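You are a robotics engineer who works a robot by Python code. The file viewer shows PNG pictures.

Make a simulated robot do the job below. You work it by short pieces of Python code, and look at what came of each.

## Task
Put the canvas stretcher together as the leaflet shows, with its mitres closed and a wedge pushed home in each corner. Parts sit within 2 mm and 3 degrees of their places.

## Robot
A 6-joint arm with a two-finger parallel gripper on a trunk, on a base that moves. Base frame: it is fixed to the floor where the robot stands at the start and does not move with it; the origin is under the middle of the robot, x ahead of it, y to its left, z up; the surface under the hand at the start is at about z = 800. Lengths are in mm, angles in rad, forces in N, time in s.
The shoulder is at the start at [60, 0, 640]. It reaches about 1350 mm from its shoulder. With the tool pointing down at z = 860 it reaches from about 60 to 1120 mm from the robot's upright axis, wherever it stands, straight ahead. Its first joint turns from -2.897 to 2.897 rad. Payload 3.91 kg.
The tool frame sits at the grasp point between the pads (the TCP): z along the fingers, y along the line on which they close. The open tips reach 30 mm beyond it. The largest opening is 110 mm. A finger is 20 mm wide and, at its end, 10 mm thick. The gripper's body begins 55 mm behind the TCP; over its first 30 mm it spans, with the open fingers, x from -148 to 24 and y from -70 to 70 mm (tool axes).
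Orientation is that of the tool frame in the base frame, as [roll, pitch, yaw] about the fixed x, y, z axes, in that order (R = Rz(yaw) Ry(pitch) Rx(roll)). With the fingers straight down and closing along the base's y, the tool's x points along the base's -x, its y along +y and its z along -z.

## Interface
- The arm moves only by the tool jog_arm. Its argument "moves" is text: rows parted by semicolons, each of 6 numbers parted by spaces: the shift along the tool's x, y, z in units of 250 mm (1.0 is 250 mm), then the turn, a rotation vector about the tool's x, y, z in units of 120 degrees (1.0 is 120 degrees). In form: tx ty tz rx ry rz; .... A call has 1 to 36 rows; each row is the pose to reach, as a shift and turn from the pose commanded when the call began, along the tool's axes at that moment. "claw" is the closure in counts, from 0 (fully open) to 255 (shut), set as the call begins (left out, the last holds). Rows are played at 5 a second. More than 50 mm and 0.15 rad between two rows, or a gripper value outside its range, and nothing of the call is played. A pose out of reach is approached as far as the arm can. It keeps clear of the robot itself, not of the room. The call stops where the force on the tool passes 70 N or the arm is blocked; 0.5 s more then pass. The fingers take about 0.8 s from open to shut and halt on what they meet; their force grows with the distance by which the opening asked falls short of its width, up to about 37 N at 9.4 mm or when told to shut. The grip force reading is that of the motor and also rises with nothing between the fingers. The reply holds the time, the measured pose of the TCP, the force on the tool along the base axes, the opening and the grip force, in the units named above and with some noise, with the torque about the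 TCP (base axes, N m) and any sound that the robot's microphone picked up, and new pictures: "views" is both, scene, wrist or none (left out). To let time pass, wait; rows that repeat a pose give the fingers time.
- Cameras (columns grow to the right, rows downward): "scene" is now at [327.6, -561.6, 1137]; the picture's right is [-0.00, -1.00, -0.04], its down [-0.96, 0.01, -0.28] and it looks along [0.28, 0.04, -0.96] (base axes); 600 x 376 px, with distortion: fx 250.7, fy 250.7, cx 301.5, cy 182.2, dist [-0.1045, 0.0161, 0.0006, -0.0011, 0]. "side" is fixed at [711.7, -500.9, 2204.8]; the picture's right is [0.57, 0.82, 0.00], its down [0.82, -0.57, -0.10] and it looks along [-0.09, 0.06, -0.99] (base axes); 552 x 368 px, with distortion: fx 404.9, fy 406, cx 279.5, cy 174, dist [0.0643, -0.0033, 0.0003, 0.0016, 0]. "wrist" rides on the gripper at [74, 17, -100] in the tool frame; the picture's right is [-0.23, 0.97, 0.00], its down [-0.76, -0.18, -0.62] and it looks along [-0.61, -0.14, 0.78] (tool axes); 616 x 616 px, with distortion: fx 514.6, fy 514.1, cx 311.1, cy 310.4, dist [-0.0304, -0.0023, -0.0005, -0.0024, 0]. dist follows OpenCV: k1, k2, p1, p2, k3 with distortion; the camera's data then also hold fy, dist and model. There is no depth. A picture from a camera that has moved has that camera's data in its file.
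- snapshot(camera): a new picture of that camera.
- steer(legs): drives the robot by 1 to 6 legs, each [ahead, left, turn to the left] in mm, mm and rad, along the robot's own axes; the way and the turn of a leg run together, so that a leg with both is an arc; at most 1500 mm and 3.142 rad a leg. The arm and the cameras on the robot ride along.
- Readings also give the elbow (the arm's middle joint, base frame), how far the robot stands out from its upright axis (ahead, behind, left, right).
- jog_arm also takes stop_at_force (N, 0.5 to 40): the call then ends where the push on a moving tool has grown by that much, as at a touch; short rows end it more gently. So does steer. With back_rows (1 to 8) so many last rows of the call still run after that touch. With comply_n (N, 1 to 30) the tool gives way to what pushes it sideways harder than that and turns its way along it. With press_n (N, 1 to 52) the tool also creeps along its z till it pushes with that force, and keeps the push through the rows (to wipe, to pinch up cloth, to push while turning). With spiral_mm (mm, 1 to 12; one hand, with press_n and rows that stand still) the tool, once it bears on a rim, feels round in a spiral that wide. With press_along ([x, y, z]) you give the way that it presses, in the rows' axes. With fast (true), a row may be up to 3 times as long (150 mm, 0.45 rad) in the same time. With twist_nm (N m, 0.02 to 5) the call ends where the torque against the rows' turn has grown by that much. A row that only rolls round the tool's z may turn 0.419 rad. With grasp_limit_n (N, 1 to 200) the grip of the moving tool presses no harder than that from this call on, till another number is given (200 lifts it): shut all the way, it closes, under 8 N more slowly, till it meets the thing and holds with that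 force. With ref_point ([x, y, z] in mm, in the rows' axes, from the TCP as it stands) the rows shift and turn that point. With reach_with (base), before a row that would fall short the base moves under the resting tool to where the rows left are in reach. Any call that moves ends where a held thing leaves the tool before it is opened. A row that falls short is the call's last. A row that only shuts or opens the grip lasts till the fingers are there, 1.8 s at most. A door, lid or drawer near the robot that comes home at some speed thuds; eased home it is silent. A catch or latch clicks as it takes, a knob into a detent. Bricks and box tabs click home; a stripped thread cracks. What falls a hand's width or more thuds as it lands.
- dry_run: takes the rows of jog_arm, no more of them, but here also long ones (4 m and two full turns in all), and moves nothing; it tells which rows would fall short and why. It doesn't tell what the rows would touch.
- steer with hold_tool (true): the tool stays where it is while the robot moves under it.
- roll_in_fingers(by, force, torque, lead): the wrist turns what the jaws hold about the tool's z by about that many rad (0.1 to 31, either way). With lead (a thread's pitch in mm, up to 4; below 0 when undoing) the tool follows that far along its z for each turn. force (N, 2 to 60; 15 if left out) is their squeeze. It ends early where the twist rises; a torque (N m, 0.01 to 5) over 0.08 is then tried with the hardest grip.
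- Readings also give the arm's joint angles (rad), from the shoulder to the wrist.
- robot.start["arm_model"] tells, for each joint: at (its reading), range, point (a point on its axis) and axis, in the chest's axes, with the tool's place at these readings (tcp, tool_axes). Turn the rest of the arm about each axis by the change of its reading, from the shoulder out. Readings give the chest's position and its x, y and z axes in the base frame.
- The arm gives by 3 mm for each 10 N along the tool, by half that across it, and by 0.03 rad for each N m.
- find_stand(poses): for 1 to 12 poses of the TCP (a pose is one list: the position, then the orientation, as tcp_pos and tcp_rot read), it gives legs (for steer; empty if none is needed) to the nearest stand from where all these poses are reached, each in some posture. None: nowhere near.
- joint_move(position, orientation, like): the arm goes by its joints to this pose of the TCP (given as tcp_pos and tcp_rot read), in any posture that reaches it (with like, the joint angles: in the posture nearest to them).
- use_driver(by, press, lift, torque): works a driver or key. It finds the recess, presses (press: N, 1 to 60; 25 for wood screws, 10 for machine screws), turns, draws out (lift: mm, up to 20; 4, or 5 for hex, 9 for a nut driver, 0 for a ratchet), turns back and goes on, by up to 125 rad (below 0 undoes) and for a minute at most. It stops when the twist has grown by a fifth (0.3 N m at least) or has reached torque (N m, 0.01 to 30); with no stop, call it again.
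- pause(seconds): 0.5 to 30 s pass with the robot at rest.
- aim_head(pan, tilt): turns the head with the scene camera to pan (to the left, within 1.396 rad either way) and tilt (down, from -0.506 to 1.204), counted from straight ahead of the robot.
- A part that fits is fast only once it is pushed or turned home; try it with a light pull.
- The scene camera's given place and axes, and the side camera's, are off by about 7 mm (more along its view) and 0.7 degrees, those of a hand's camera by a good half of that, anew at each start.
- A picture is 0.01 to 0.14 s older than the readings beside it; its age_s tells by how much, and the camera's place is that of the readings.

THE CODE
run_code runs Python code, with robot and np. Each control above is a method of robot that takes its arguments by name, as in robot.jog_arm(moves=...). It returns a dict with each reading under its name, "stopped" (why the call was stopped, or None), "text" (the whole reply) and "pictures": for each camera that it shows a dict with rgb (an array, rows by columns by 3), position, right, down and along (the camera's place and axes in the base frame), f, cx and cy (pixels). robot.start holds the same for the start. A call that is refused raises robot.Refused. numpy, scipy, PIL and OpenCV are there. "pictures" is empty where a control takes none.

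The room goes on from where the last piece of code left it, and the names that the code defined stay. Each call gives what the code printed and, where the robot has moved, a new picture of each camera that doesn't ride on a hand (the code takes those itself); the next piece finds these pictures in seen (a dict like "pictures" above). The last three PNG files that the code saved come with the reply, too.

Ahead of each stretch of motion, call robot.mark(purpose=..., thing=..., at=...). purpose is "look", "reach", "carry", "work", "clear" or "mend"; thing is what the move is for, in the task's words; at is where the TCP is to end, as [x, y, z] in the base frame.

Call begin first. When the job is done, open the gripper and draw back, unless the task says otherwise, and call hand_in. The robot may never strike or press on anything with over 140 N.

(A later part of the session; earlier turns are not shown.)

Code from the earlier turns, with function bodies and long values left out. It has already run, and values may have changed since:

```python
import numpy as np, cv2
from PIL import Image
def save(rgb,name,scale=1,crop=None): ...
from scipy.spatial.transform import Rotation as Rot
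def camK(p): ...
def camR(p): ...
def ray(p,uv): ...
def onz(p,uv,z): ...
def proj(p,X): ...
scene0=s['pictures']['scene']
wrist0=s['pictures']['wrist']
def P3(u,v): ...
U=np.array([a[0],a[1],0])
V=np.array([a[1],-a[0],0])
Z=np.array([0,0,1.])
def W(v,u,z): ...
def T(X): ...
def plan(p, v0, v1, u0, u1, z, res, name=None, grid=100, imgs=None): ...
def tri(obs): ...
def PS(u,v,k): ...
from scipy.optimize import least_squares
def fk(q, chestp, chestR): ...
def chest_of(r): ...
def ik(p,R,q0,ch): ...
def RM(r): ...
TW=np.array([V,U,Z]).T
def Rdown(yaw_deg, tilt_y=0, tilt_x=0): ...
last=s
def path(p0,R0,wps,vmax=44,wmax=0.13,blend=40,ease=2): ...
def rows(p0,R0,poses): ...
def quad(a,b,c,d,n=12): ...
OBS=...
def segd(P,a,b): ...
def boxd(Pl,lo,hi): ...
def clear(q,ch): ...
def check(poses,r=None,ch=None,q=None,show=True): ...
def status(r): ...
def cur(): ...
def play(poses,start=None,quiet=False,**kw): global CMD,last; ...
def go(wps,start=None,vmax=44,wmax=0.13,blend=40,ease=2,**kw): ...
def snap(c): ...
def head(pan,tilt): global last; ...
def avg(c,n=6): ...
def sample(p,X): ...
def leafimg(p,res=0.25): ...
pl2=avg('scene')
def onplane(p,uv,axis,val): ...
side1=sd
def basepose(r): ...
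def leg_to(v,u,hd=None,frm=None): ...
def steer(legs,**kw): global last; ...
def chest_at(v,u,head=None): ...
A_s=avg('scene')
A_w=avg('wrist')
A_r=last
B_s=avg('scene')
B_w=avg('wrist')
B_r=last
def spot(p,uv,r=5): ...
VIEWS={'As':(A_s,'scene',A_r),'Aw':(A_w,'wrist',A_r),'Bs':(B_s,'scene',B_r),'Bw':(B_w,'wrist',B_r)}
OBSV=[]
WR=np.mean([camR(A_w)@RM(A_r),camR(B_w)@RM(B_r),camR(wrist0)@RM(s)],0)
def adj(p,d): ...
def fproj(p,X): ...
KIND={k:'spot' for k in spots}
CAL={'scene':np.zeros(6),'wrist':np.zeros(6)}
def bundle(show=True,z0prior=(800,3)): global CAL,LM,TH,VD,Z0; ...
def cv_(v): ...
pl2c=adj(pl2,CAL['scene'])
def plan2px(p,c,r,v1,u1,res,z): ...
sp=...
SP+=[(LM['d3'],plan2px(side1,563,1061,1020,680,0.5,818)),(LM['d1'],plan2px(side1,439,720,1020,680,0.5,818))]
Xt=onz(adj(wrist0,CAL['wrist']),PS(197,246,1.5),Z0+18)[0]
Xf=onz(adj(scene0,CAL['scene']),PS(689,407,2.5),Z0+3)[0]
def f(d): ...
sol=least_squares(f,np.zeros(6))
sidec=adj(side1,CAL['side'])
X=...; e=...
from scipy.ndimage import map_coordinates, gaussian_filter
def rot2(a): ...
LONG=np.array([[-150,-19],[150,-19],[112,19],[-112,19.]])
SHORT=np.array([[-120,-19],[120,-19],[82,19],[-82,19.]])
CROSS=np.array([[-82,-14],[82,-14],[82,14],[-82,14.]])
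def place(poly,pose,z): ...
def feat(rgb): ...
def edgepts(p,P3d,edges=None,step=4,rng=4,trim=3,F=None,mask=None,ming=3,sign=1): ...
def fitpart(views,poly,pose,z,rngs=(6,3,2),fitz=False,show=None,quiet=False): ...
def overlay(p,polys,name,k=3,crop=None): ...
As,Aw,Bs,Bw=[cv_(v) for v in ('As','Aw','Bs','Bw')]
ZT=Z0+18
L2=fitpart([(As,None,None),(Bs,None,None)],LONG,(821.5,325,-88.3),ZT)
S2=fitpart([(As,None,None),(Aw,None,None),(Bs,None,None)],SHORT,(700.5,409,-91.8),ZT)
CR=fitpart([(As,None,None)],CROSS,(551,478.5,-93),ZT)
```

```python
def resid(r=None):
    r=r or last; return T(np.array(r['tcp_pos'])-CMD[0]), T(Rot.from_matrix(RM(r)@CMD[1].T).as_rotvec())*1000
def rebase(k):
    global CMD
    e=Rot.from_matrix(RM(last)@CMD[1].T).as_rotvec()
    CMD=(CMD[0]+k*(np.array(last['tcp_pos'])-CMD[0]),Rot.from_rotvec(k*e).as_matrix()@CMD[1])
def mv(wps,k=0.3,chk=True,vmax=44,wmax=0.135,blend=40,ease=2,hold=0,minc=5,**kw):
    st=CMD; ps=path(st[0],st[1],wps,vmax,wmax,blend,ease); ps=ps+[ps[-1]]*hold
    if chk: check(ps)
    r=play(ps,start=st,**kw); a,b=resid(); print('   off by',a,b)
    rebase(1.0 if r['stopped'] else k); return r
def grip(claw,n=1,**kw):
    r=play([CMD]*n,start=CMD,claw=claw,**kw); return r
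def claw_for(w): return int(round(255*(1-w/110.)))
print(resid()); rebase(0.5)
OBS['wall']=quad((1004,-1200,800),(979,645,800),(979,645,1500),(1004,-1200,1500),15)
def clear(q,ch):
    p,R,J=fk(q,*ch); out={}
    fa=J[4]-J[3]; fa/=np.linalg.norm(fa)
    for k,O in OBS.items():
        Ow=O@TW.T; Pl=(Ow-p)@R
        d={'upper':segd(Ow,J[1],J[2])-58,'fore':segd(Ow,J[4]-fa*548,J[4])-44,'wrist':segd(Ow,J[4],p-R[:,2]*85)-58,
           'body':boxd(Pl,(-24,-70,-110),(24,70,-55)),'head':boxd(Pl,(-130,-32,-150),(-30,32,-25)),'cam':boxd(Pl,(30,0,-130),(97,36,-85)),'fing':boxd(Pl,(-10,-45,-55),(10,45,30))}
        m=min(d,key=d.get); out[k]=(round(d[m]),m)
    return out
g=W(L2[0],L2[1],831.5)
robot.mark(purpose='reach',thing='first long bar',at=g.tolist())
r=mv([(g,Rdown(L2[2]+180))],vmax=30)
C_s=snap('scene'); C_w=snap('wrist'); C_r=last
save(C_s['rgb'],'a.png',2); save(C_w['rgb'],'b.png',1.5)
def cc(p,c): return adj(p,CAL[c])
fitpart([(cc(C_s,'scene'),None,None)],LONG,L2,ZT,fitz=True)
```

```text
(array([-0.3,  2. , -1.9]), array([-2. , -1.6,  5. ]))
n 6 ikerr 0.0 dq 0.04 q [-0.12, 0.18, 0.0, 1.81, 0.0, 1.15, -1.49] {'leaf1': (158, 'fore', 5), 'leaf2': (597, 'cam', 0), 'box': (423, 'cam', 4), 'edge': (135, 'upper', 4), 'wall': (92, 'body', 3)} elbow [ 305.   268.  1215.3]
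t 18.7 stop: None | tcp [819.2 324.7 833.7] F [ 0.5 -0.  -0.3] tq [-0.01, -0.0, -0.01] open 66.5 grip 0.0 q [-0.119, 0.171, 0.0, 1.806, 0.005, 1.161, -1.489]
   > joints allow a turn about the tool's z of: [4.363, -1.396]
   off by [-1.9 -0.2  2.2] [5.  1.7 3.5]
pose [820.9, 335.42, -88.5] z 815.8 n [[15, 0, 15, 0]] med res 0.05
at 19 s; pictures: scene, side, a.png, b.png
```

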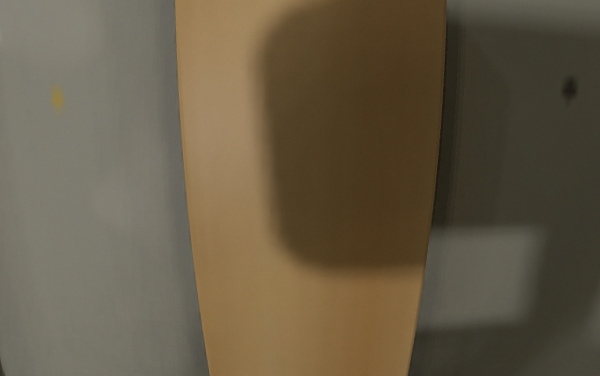

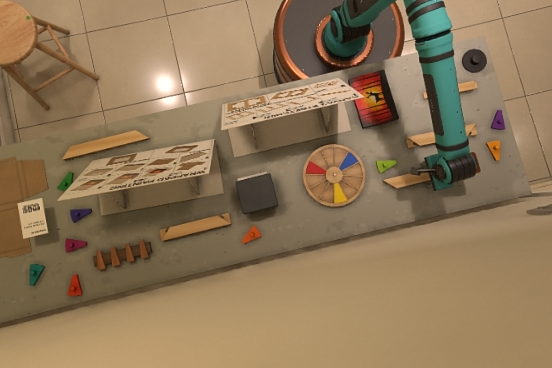

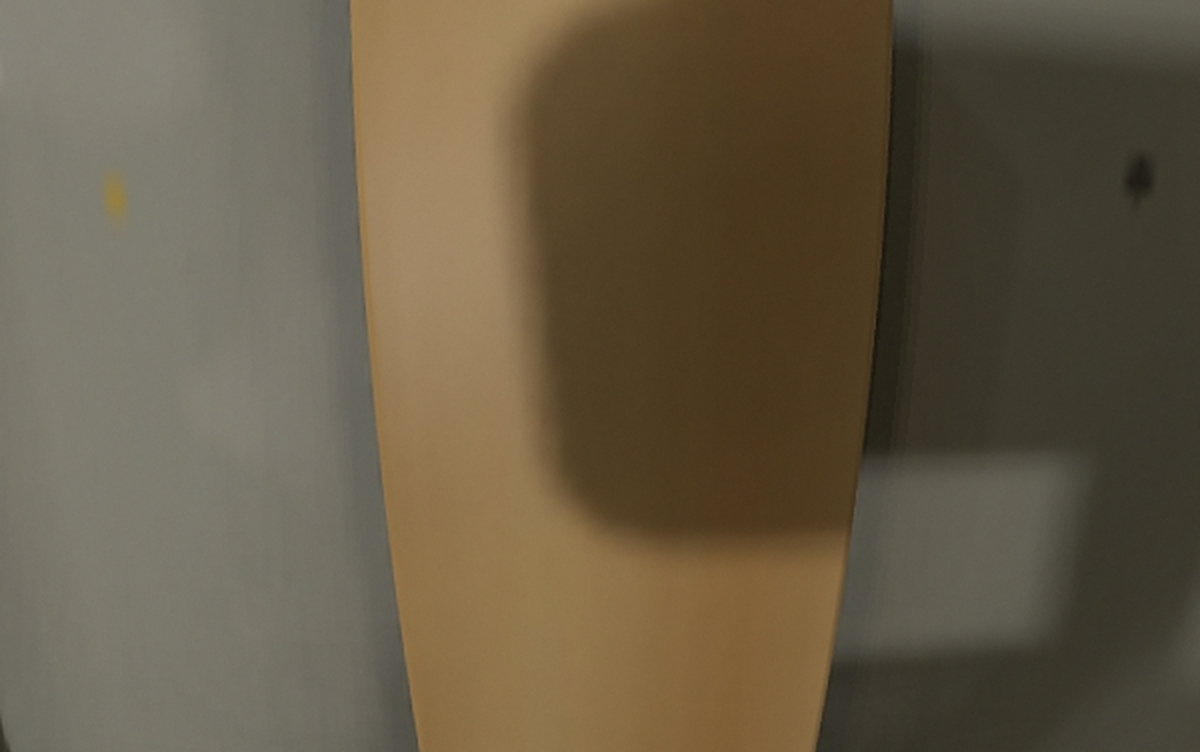

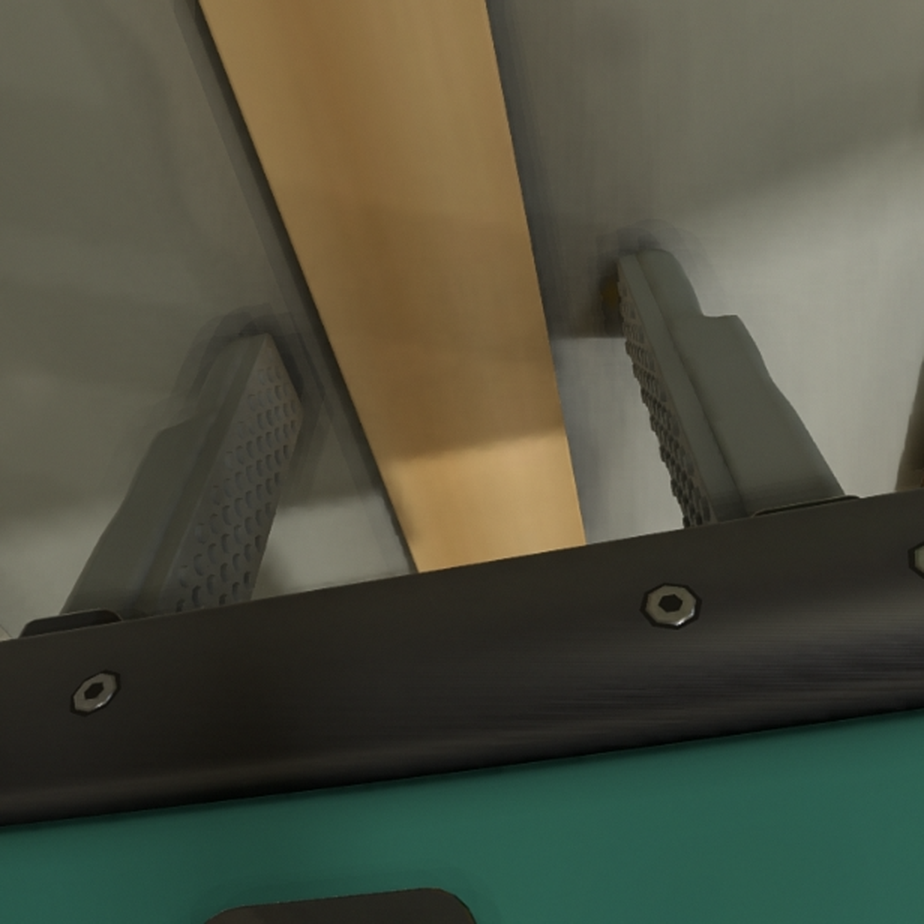

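```python
U_,_,Vt_=np.linalg.svd(WR); WR=U_@Vt_
def tcp_from_wrist(p):
    R=camR(p).T@WR; return np.array(p['position'])-R@np.array([74,17,-100.]),R
def tcp_from_scene(p,tilt=0.199):
    Rs=np.array([[0,-1,0],[np.cos(tilt),0,-np.sin(tilt)],[np.sin(tilt),0,np.cos(tilt)]])
    R=camR(p).T@Rs; return np.array(p['position'])-R@np.array([-89.5,0,-29.6]),R
def ang(R,Rref): return T(Rot.from_matrix(R@Rref.T).as_rotvec())*1000
for w,sc,r in ((A_w,A_s,A_r),(B_w,B_s,B_r),(C_w,C_s,C_r)):
    a=tcp_from_wrist(w); b=tcp_from_scene(sc)
    print(T(r['tcp_pos']),T(a[0]),T(b[0]),ang(RM(r),Rdown(90)),ang(a[1],Rdown(90)),ang(b[1],Rdown(90)))
r=grip(255)
print(resid())
D_w=snap('wrist'); a=tcp_from_wrist(D_w); print(T(a[0]),ang(a[1],Rdown(90)),ang(RM(r),Rdown(90)))
WY=0.75
wps=[(W(820,325,862),Rdown(90)),(W(805,360,880),Rdown(10)),(W(830,385,880),Rdown(-50)),(W(899,395,860),Rdown(-90+WY)),(W(899,395,836),Rdown(-90+WY))]
ps=path(*CMD,wps,wmax=0.14,blend=30); check(ps)
for p,R in ps:
    ends=T(p+np.outer([150,-150],R[:,0])); print(T(p),ends[:,0].max().round(),end=' | ')
```

```text
[ 663.   290.4 1030.3] [ 663.3  290.4 1029.9] [ 662.8  290.5 1029.7] [-3.  -2.6 -4. ] [-2.9 -2.8 -2.9] [-1.  -2.8 -3.5]
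[819.7 318.  923.1] [820.4 317.5 923.8] [818.8 318.  923.4] [-2.  -1.6  5. ] [-2.  -0.9  4.4] [-1.2 -2.4  5.1]
[819.2 324.7 833.7] [820.6 326.  834.5] [819.6 326.3 833.2] [ 5.   1.7 31. ] [ 3.4  3.5 30.4] [ 4.7  1.3 29.7]
t 20.3 stop: None | tcp [819.9 325.1 833.3] F [0.7 0.9 0.4] tq [0.14, -0.03, -0.05] open 37.5 grip 37.0 q [-0.119, 0.171, 0.0, 1.808, 0.005, 1.161, -1.489]
   > mean force: [0.06, -0.14, 0.56]
   > joints allow a turn about the tool's z of: [4.363, -1.396]
(array([-0.6,  0.2,  1.1]), array([3.5, 1.2, 2.4]))
[820.1 324.6 833.7] [ 2.2  2.7 29.6] [ 5.   1.7 31. ]
n 26 ikerr 0.0 dq 0.14 q [-0.2, 0.32, 0.0, 1.61, 0.0, 1.21, 1.75] {'leaf1': (160, 'fore', 0), 'leaf2': (610, 'cam', 0), 'box': (425, 'cam', 0), 'edge': (104, 'upper', 25), 'wall': (13, 'body', 24)} elbow [ 379.8  294.7 1188.8]
[820.3 324.9 843.1] 823.0 | [819.5 326.3 860.4] 827.0 | [818.1 329.5 864.3] 845.0 | [816.6 333.  866.1] 864.0 | [815.1 336.4 867.9] 881.0 | [813.6 339.9 869.6] 898.0 | [812.1 343.3 871.4] 912.0 | [810.7 346.8 873.2] 925.0 | [809.2 350.2 875. ] 936.0 | [807.7 353.7 876.7] 944.0 | [806.2 357.1 878.5] 950.0 | [806.  360.5 879.8] 954.0 | [808.8 363.8 880. ] 959.0 | [812.1 367.1 880. ] 961.0 | [815.4 370.4 880. ] 960.0 | [818.7 373.7 880. ] 957.0 | [821.9 376.9 880. ] 951.0 | [825.2 380.2 880. ] 943.0 | [828.7 383.5 879.9] 932.0 | [837.6 386.1 877.8] 925.0 | [851.4 388.1 873.8] 921.0 | [865.2 390.1 869.8] 916.0 | [879.1 392.1 865.8] 910.0 | [892.6 394.1 860.8] 904.0 | [899.  395.  846.7] 901.0 | [899. 395. 836.] 901.0 |
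at 20 s; pictures: scene, side
```

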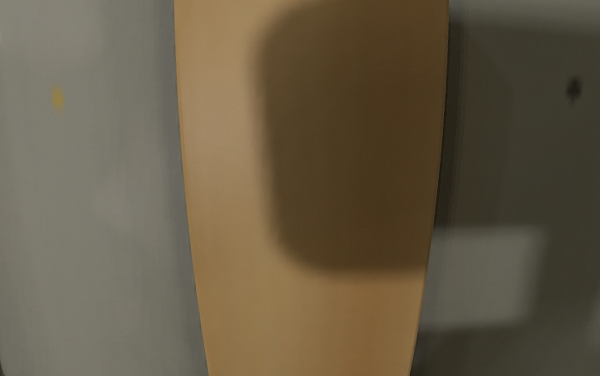

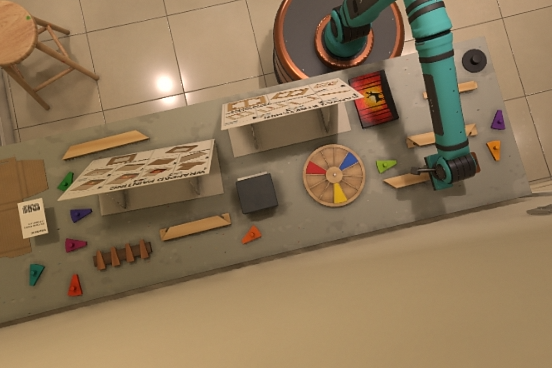

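```python
e=W(899,395,834)
robot.mark(purpose='carry',thing='first long bar',at=e.tolist())
wps=[(W(820,325,862),Rdown(90)),(W(805,360,880),Rdown(10)),(W(830,385,880),Rdown(-50)),(W(897,395,858),Rdown(-90+WY)),(e,Rdown(-90+WY))]
r=mv(wps,wmax=0.14,vmax=24,blend=20,ease=2.5)
E_s=snap('scene'); E_w=snap('wrist'); E_r=last
save(E_s['rgb'],'a.png',2); save(E_w['rgb'],'b.png',1.5)
```

```text
n 28 ikerr 0.0 dq 0.14 q [-0.2, 0.32, 0.0, 1.61, 0.0, 1.21, 1.75] {'leaf1': (159, 'fore', 0), 'leaf2': (610, 'cam', 1), 'box': (424, 'cam', 0), 'edge': (104, 'upper', 26), 'wall': (13, 'body', 27)} elbow [ 380.3  294.8 1188.5]
t 27.0 stop: None | tcp [898.2 394.1 834.8] F [-0.1 -0.  -0.7] tq [-0.02, 0.01, 0.0] open 37.5 grip 37.1 q [-0.199, 0.311, 0.0, 1.614, 0.0, 1.211, 1.749]
   > joints allow a turn about the tool's z of: [1.222, -4.712]
   off by [-0.8 -0.9  0.8] [ 0.  -0.6  2.3]
at 27 s; pictures: scene, side, a.png, b.png
```

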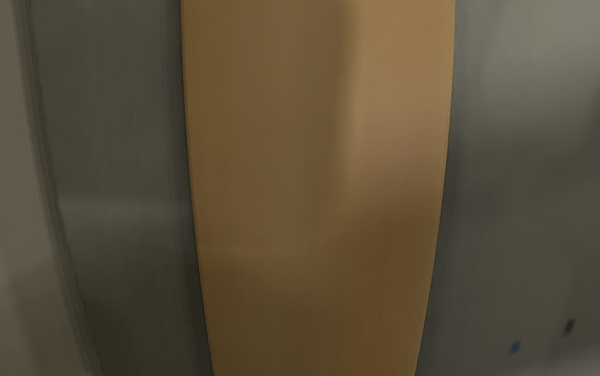

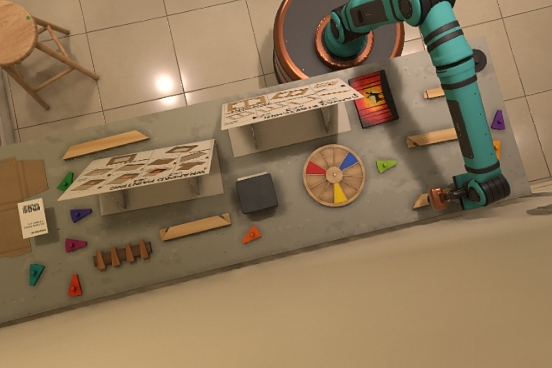

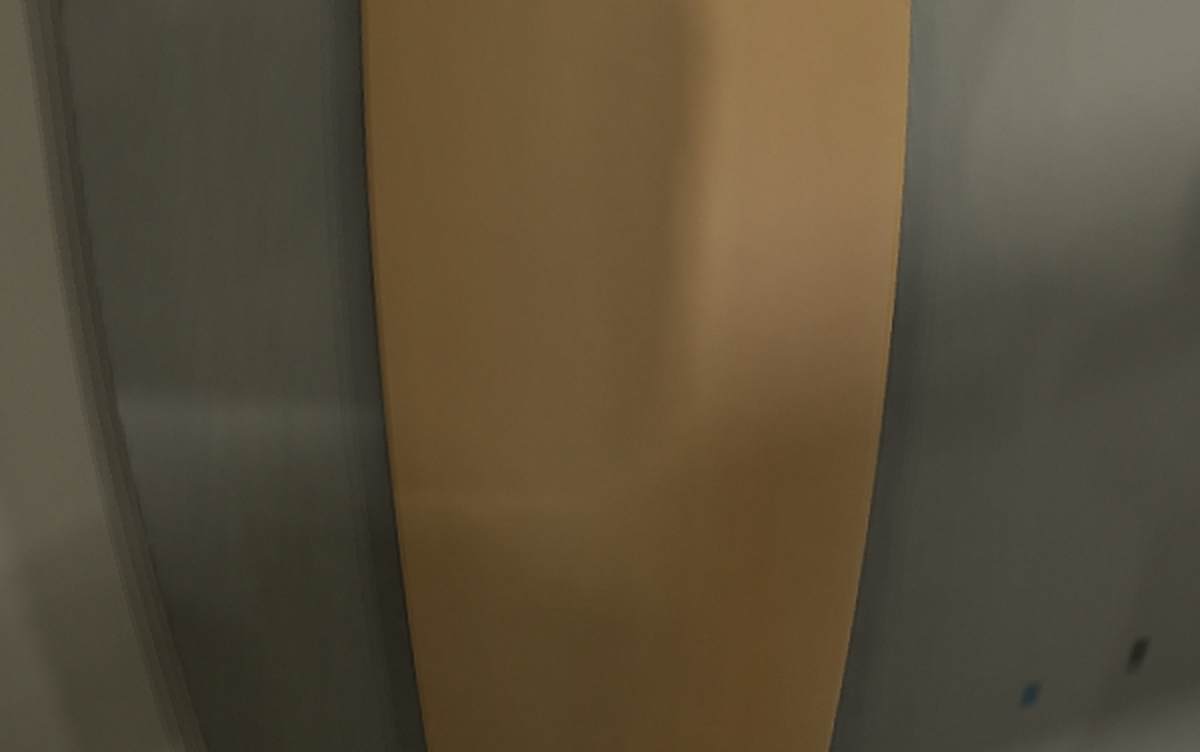

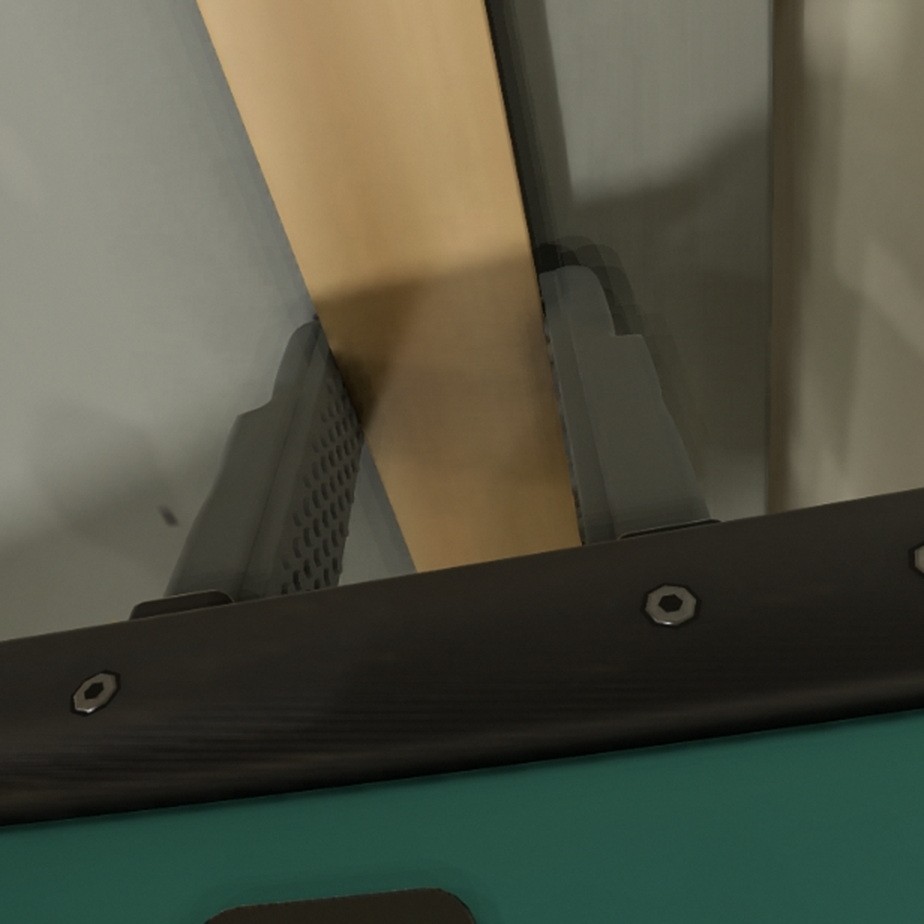

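```python
Ew=cc(E_w,'wrist'); Es=cc(E_s,'scene')
print('edge',T(onz(Ew,[PS(772,20,1.5),PS(771,250,1.5),PS(766,500,1.5)],Z0)),T(onz(Es,[PS(62,10,2),PS(118,410,2),PS(203,745,2)],Z0)))
print(T(onz(Es,[PS(1030,693,2),PS(1137,655,2)],Z0)),T(onz(Ew,[PS(169,516,1.5)],Z0)))
fitpart([(Es,None,None)],LONG,(899,395,90.75),ZT+1,fitz=True)
fitpart([(Ew,[0,2],lambda uv: uv[1]<160)],LONG,(899,395,90.75),ZT+1,fitz=True)
RW=Rdown(-90+WY)
robot.mark(purpose='clear',thing='first long bar',at=W(829,394,833).tolist())
r=play([(CMD[0]-Z*1.0,RW)]*2,start=CMD,claw=100)
robot.mark(purpose='reach',thing='first long bar',at=W(829,394,833).tolist())
r=mv([(W(899,395,862),RW),(W(829,394,862),RW),(W(829,394,832.5),RW)],vmax=26,blend=12)
F_s=snap('scene'); F_w=snap('wrist'); F_r=last
save(F_s['rgb'],'a.png',2); save(F_w['rgb'],'b.png',1.5)
```

```text
edge [[962.7 437.7 797.6]
 [963.3 397.8 797.6]
 [963.9 333.1 797.6]] [[959.9 276.5 797.6]
 [959.7 323.  797.6]
 [959.5 377.  797.6]]
[[833.4 366.4 797.6]
 [815.9 361.  797.6]] [[821.1 358.9 797.6]]
pose [899.0, 395.0, 90.75] z 816.6 n [[0, 0, 0, 0]] med res 0.00
pose [899.53, 395.5, 90.76] z 817.2 n [[8, 0, 8, 0]] med res 0.04
t 27.7 stop: None | tcp [897.9 394.3 834.6] F [ 0.3  0.2 -0.8] tq [0.01, -0.01, 0.0] open 66.3 grip 0.1 q [-0.201, 0.311, 0.0, 1.614, 0.0, 1.211, 1.751]
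   > joints allow a turn about the tool's z of: [1.222, -4.712]
n 7 ikerr 0.0 dq 0.06 q [-0.21, 0.21, 0.0, 1.76, 0.0, 1.17, 1.77] {'leaf1': (181, 'upper', 0), 'leaf2': (639, 'upper', 0), 'box': (459, 'head', 3), 'edge': (104, 'upper', 0), 'wall': (14, 'body', 0)} elbow [ 319.1  285.9 1210.1]
t 29.5 stop: None | tcp [827.4 395.  833.7] F [-0.6  0.1  1.1] tq [-0.04, -0.01, -0.03] open 66.3 grip 0.1 q [-0.218, 0.201, 0.0, 1.768, 0.0, 1.169, 1.768]
   > joints allow a turn about the tool's z of: [1.222, -4.712]
   off by [-1.6  1.   1.2] [-0.   0.6  2.3]
at 30 s; pictures: scene, side, a.png, b.png
```

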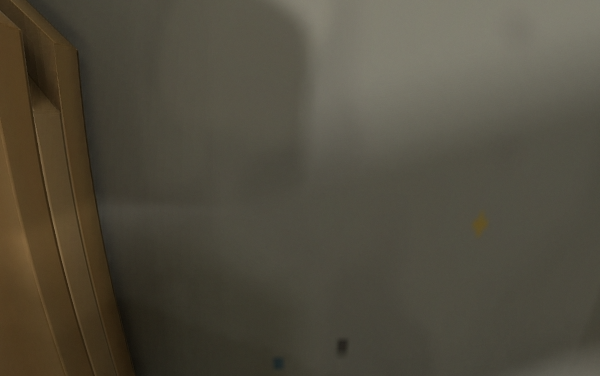

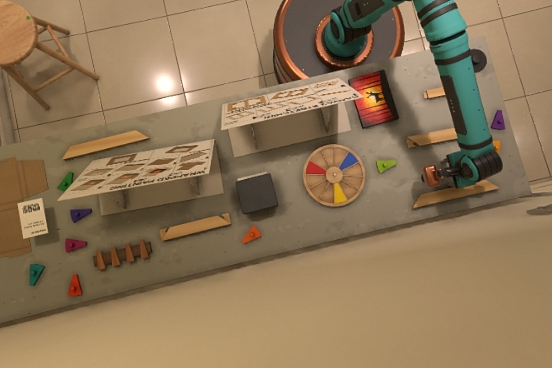

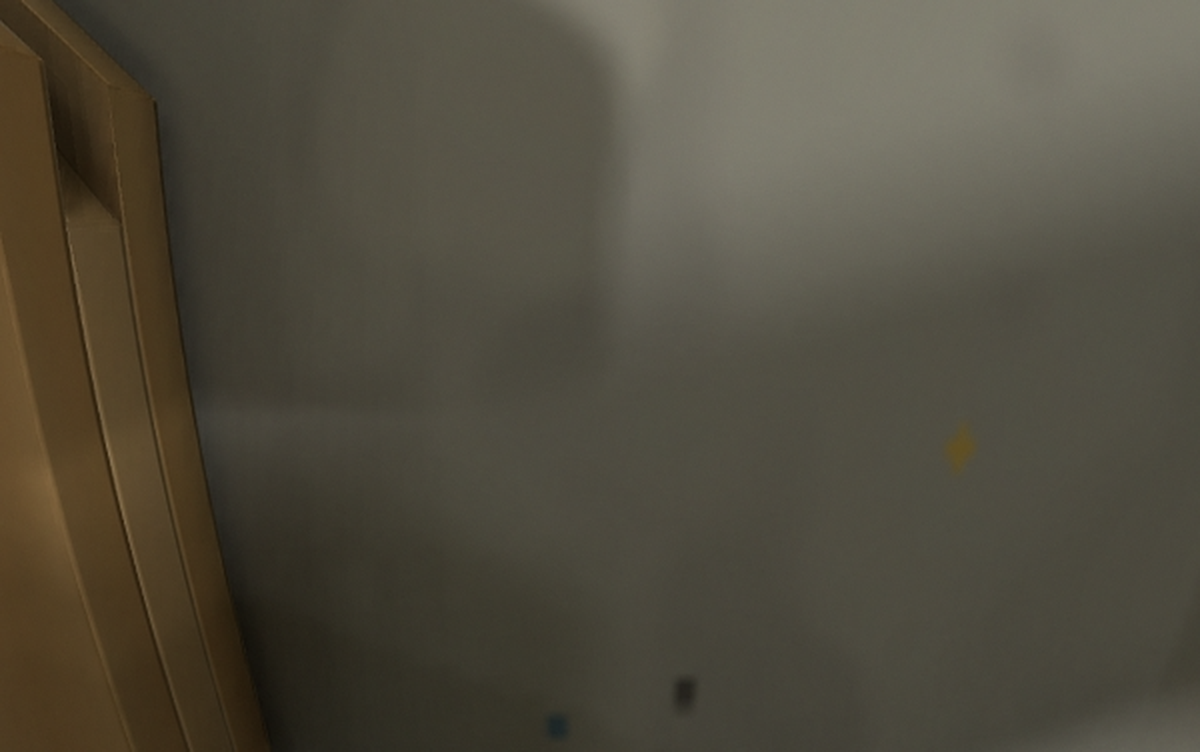

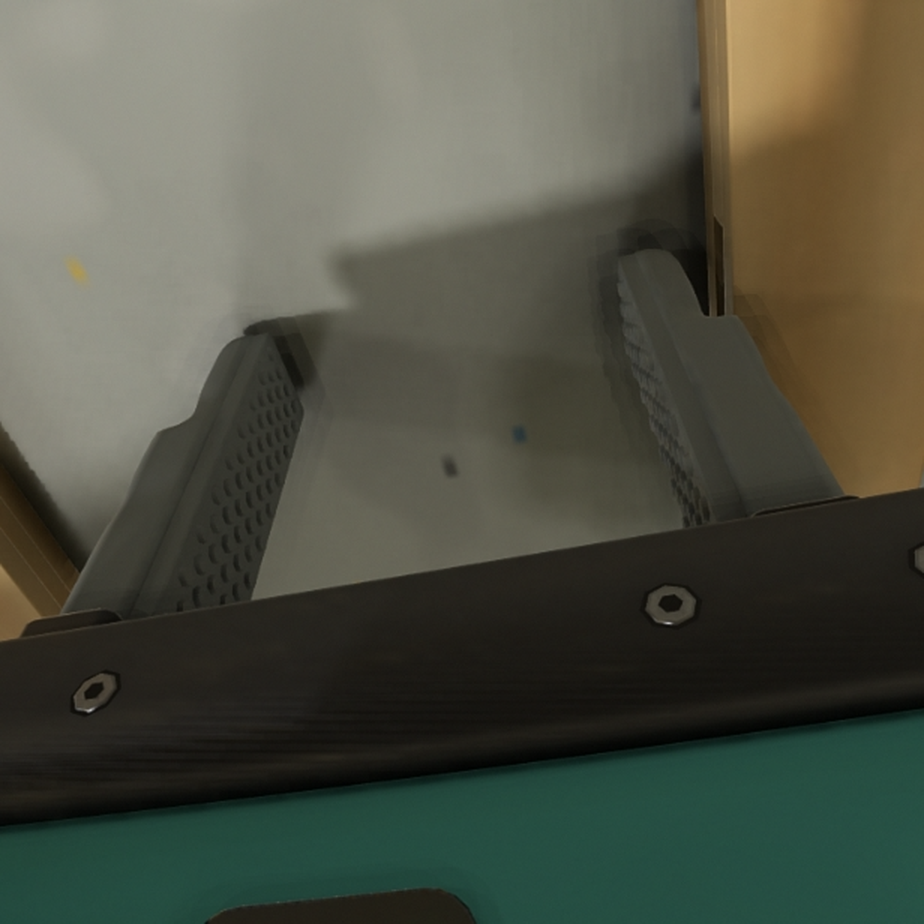

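```python
VIEWS.update({'Cs':(C_s,'scene',C_r),'Es':(E_s,'scene',E_r),'Ew':(E_w,'wrist',E_r),'Fs':(F_s,'scene',F_r),'Fw':(F_w,'wrist',F_r)})
def addspot(n,vw,uv,k,r=10,sig=0.5):
    KIND[n]='spot'; OBSV.append((n,vw,spot(VIEWS[vw][0],PS(*uv,k),r),sig))
addspot('y1','Cs',(114,197),2,16,0.8); addspot('d2','Cs',(1139,178),2,16,0.8)
addspot('n2','Es',(1030,693),2); addspot('n1','Es',(1137,655),2,12); addspot('n1','Ew',(169,516),1.5)
addspot('n2','Fs',(557,727),2); addspot('n1','Fs',(685,693),2,12); addspot('y2','Fs',(960,447),2,15,0.8)
addspot('n1','Fw',(449,466),1.5); addspot('n2','Fw',(519,434),1.5); addspot('y1','Fw',(77,271),1.5,12)
bundle()
ZT=Z0+18
print('edge',T(onz(cv_('Ew'),[PS(772,20,1.5),PS(771,250,1.5),PS(766,500,1.5)],Z0)),T(onz(cv_('Es'),[PS(62,10,2),PS(118,410,2),PS(203,745,2)],Z0)))
print('edge Bs',T(onz(cv_('Bs'),[PS(1622,5,3),PS(1590,420,3),PS(1540,740,3),PS(1443,1120,3)],Z0)))
Fs=cv_('Fs')
print('inner corner top/slot/bottom',[T(onplane(Fs,PS(*x,2),V,880.5+1.5)) for x in ((41,58),(108,83),(156,100),(67,218),(119,220))])
print(fitpart([(cc(seen['side'],'side'),None,None)],LONG,(899,395,90.75),ZT,rngs=(3,2,2)))
```

```text
As rms 0.41 [ 0.7  0.2 -0.  -0.4  0.1  0.5] [('y3', [1.3, 1.6]), ('S2oR', [-1.1, 1.2])]
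Aw rms 0.33 [ 0.3  0.   0.2  0.7 -0.3  0.9] [('d2', [-0.9, -0.6]), ('S2oR', [-0.7, 1.1])]
Bs rms 0.25 [ 0.4  0.2 -0.2  0.2  0.2 -0.5] []
Bw rms 0.41 [ 1.  -0.1  0.  -0.3  1.6 -1.2] []
Cs rms 0.08 [ 0.3  0.4 -0.1 -0.1  0.1  0. ] []
Es rms 0.14 [-0.4 -0.3  0.4  0.1 -0.2 -0. ] []
Ew rms 0.17 [-1.4 -0.1 -0.4  0.1 -0.8  0.1] []
Fs rms 0.18 [-1.2 -0.6  0.   0.1 -0.2  0.1] []
Fw rms 0.15 [-1.1 -0.3 -0.4  0.1 -0.7  0.3] []
fingers [ 1.2 -0.2  1.9  1.4 -1.1  0.1]
scene [-1.2 -1.9 10.4 -3.3  4.7  5.3] [0.5 0.4 0.9 1.6 1.7 2.9] 
wrist [ 3.1  3.3 -2.8  2.9  3.5  1.7] [0.5 0.5 0.9 2.3 2.5 2.6] 
Z0 798.6 TH 17.7 [0.8 0.3]
edge [[961.4 438.7 798.6]
 [961.9 398.8 798.6]
 [962.4 334.1 798.6]] [[960.8 277.2 798.6]
 [960.6 322.9 798.6]
 [960.5 375.9 798.6]]
edge Bs [[959.7 486.6 798.6]
 [962.1 404.9 798.6]
 [963.8 332.7 798.6]
 [964.6 219.5 798.6]]
inner corner top/slot/bottom [array([[882. , 285.2, 808.8]]), array([[882. , 285.3, 802.3]]), array([[882. , 285.4, 796.2]]), array([[882. , 299.5, 808.3]]), array([[882. , 299.3, 802.6]])]
Traceback (most recent call last):
  File "code22", line 15, in <module>
    print(fitpart([(cc(seen['side'],'side'),None,None)],LONG,(899,395,90.75),ZT,rngs=(3,2,2)))
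                    ~~^^^^^^^^^^^^^^^^^^^^^
  File "code18", line 32, in cc
    def cc(p,c): return adj(p,CAL[c])
                              ~~~^^^
KeyError: 'side'
at 30 s; pictures: none, as the robot has not moved
```

```python
SP=[(LM[k],uv) for k,(X,uv) in zip(['L2oL','L2iL','L2oR','L2iR','S2oL','S2oR','CfR','d2','d3','d1'],SP[:10])]+SP[10:]
def f(d): return np.r_[(fproj(adj(side1,d),[a for a,b in SP])-np.array([b for a,b in SP])).ravel()/0.5,d[:3]/np.array([5,5,8]),d[3:]/10]
SIDECAL=least_squares(f,np.zeros(6)).x; sidec=adj(side1,SIDECAL)
def cc(p,c): return adj(p,SIDECAL if c=='side' else CAL[c])
Lp=fitpart([(cc(seen['side'],'side'),None,None)],LONG,(899,395,90.75),ZT,rngs=(3,2,2))
e=W(894,395.5,832.5)
robot.mark(purpose='work',thing='first long bar',at=e.tolist())
r=mv([(e,RW)],vmax=10,stop_at_force=4)
G_s=snap('scene'); G_w=snap('wrist'); G_r=last; G_d=snap('side')
save(G_s['rgb'],'a.png',2); save(G_w['rgb'],'b.png',1.5)
Lp=fitpart([(cc(G_d,'side'),None,None)],LONG,(957,396,90.75),ZT,rngs=(3,2,2))
Lp=fitpart([(cc(G_w,'wrist'),[0,2],lambda uv: uv[1]<160)],LONG,(957,396,90.75),ZT,rngs=(12,4,2))
```

```text
pose [898.91, 397.74, 90.61] z 816.6 n [[74, 12, 43, 12]] med res 0.05
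n 9 ikerr 0.0 dq 0.02 q [-0.2, 0.31, 0.0, 1.62, 0.0, 1.21, 1.75] {'leaf1': (182, 'upper', 8), 'leaf2': (640, 'upper', 7), 'box': (459, 'head', 0), 'edge': (105, 'upper', 8), 'wall': (18, 'body', 8)} elbow [ 376.2  294.4 1189.7]
t 32.7 stop: None | tcp [891.2 395.1 834. ] F [-0.9  0.6  0. ] tq [0.0, 0.02, 0.01] open 66.2 grip 0.0 q [-0.202, 0.302, 0.0, 1.628, 0.0, 1.208, 1.752]
   > joints allow a turn about the tool's z of: [1.222, -4.712]
   off by [-2.8 -0.4  1.5] [-0.   0.6  4.3]
pose [953.66, 396.33, 90.15] z 816.6 n [[46, 9, 23, 12]] med res 0.34
pose [955.93, 396.69, 89.62] z 816.6 n [[1, 0, 9, 0]] med res 0.03
at 33 s; pictures: scene, side, a.png, b.png
```

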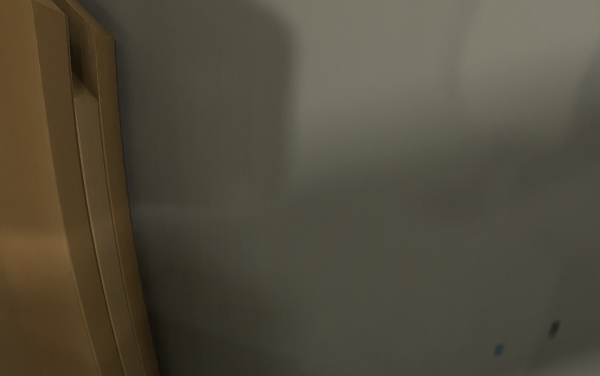

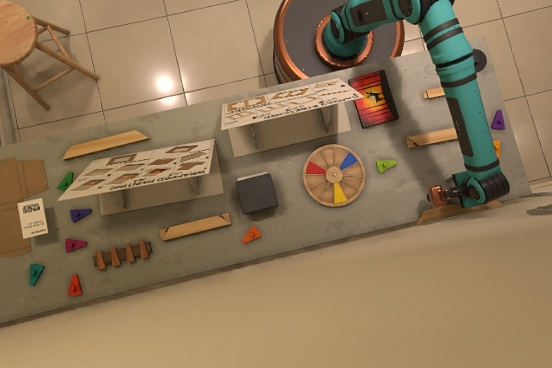

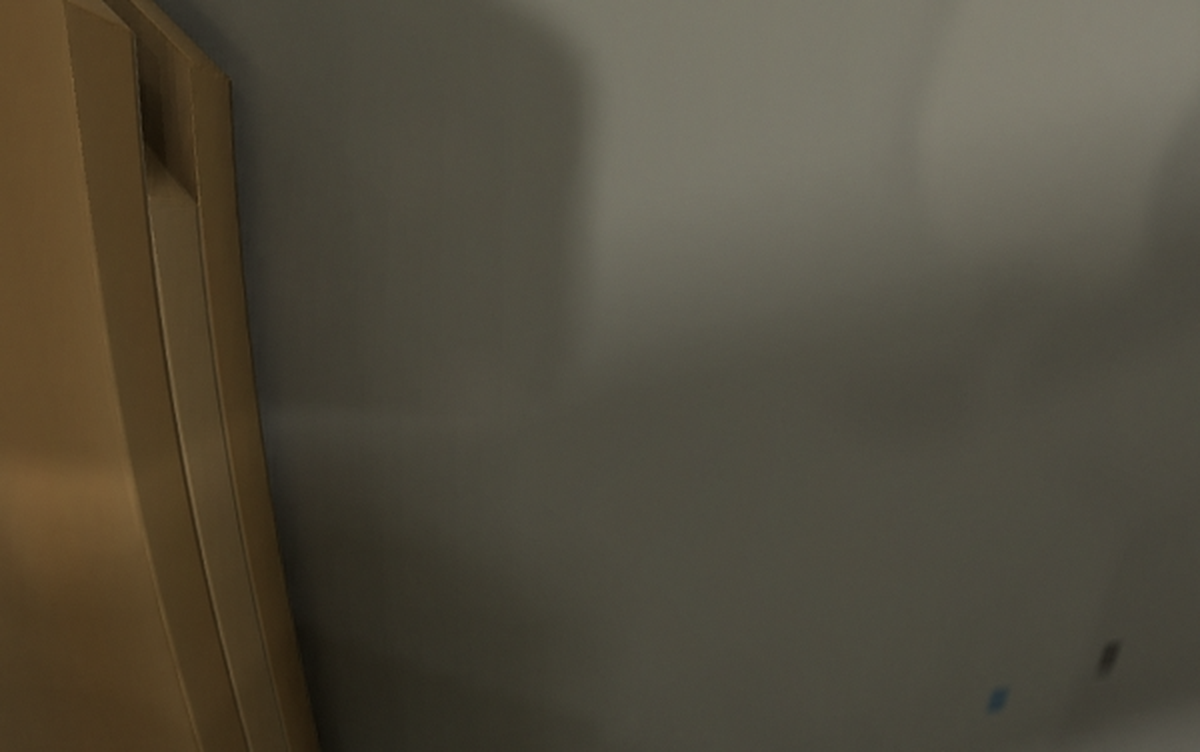

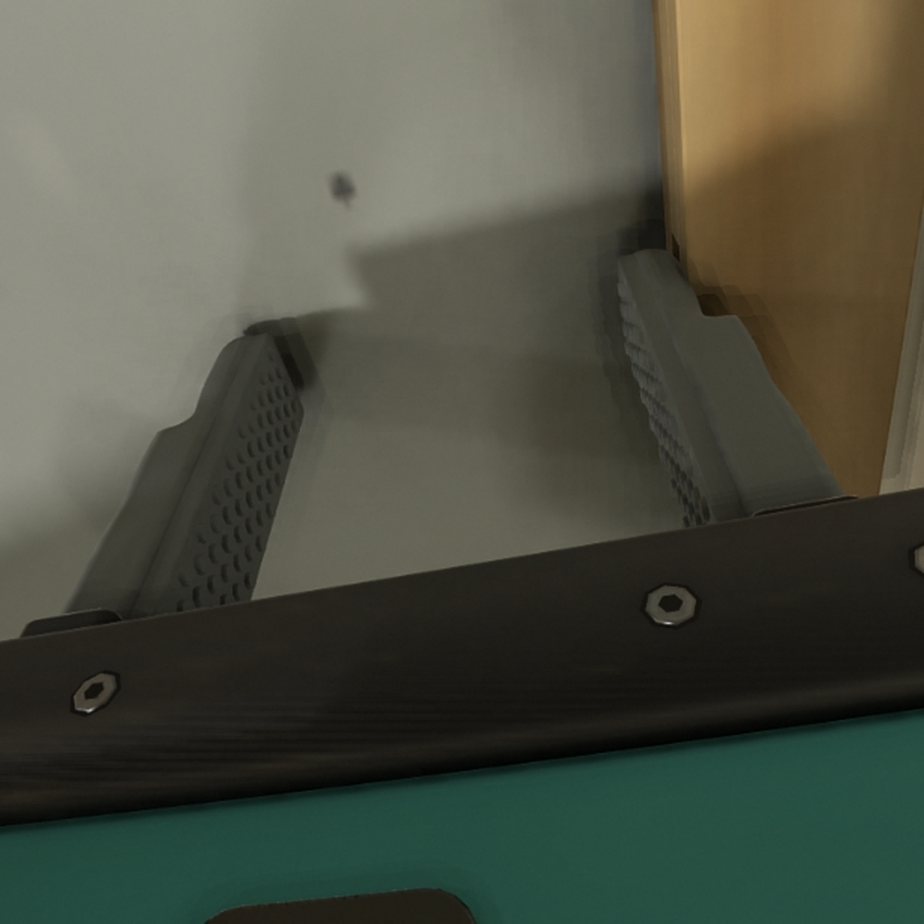

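```python
As,Aw,Bs,Bw=[cv_(v) for v in ('As','Aw','Bs','Bw')]
S2=fitpart([(As,None,None),(Aw,None,None),(Bs,None,None)],SHORT,S2,ZT)
CR=fitpart([(As,None,None)],CROSS,CR,ZT)
def pt(pose,a,b,z): q=rot2(pose[2])@np.array([a,b])+np.array(pose[:2]); return W(q[0],q[1],z)
r=mv([(CMD[0]+V*4,CMD[1])],vmax=4,ease=1,stop_at_force=4)
g=pt(S2,-40,0,832); RG=Rdown(S2[2])
robot.mark(purpose='reach',thing='first short bar',at=g.tolist())
r=mv([(W(880,397,845),RW),(W(800,420,890),RW),(g+Z*58,RG)],vmax=36,blend=30)
H_s=snap('scene'); H_w=snap('wrist'); H_r=last; H_d=snap('side')
save(H_s['rgb'],'a.png',2); save(H_w['rgb'],'b.png',1.5)
Lp=fitpart([(cc(H_d,'side'),None,None)],LONG,(958,396,90.3),ZT,rngs=(3,2,2))
fitpart([(cc(H_s,'scene'),None,None)],SHORT,S2,ZT)
fitpart([(cc(H_w,'wrist'),None,lambda uv: uv[1]<330 and 230<uv[0]<400)],SHORT,S2,ZT,rngs=(10,4,2))
```

```text
pose [699.93, 409.02, -91.52] z 816.6 n [[49, 12, 40, 0], [59, 12, 40, 11], [45, 12, 36, 0]] med res 0.22
pose [550.66, 478.74, -91.38] z 816.6 n [[24, 6, 24, 0]] med res 0.18
n 3 ikerr 0.0 dq 0.01 q [-0.2, 0.31, 0.0, 1.62, 0.0, 1.21, 1.75] {'leaf1': (181, 'upper', 1), 'leaf2': (639, 'upper', 1), 'box': (463, 'head', 0), 'edge': (104, 'upper', 1), 'wall': (15, 'body', 2)} elbow [ 378.9  294.6 1188.7]
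t 33.5 stop: None | tcp [895.8 395.9 834.2] F [-1.7  1.3 -1.6] tq [-0.03, 0.08, -0.01] open 66.4 grip 0.1 q [-0.201, 0.309, 0.0, 1.618, 0.0, 1.211, 1.751]
   > joints allow a turn about the tool's z of: [1.222, -4.712]
   off by [-1.3  0.5  1.2] [-0.   0.4  3. ]
n 9 ikerr 0.0 dq 0.05 q [-0.35, 0.0, 0.0, 1.9, 0.0, 1.23, 1.95] {'leaf1': (183, 'upper', 0), 'leaf2': (640, 'upper', 0), 'box': (463, 'head', 0), 'edge': (107, 'upper', 0), 'wall': (22, 'body', 0)} elbow [ 201.2  267.7 1232.4]
t 35.7 stop: None | tcp [701.5 450.7 891. ] F [-0.1  0.5 -0.1] tq [-0.01, -0.06, 0.04] open 66.4 grip 0.1 q [-0.358, 0.003, 0.0, 1.899, -0.002, 1.232, 1.955]
   > joints allow a turn about the tool's z of: [1.047, -4.887]
   off by [0.5 1.7 1. ] [ 0.9 -4.6 -5.1]
pose [958.43, 394.98, 91.28] z 816.6 n [[70, 12, 55, 12]] med res 0.54
pose [698.49, 410.62, -91.48] z 816.6 n [[39, 3, 35, 0]] med res 0.20
pose [701.57, 408.21, -91.57] z 816.6 n [[24, 0, 30, 2]] med res 0.08
at 36 s; pictures: scene, side, a.png, b.png
```

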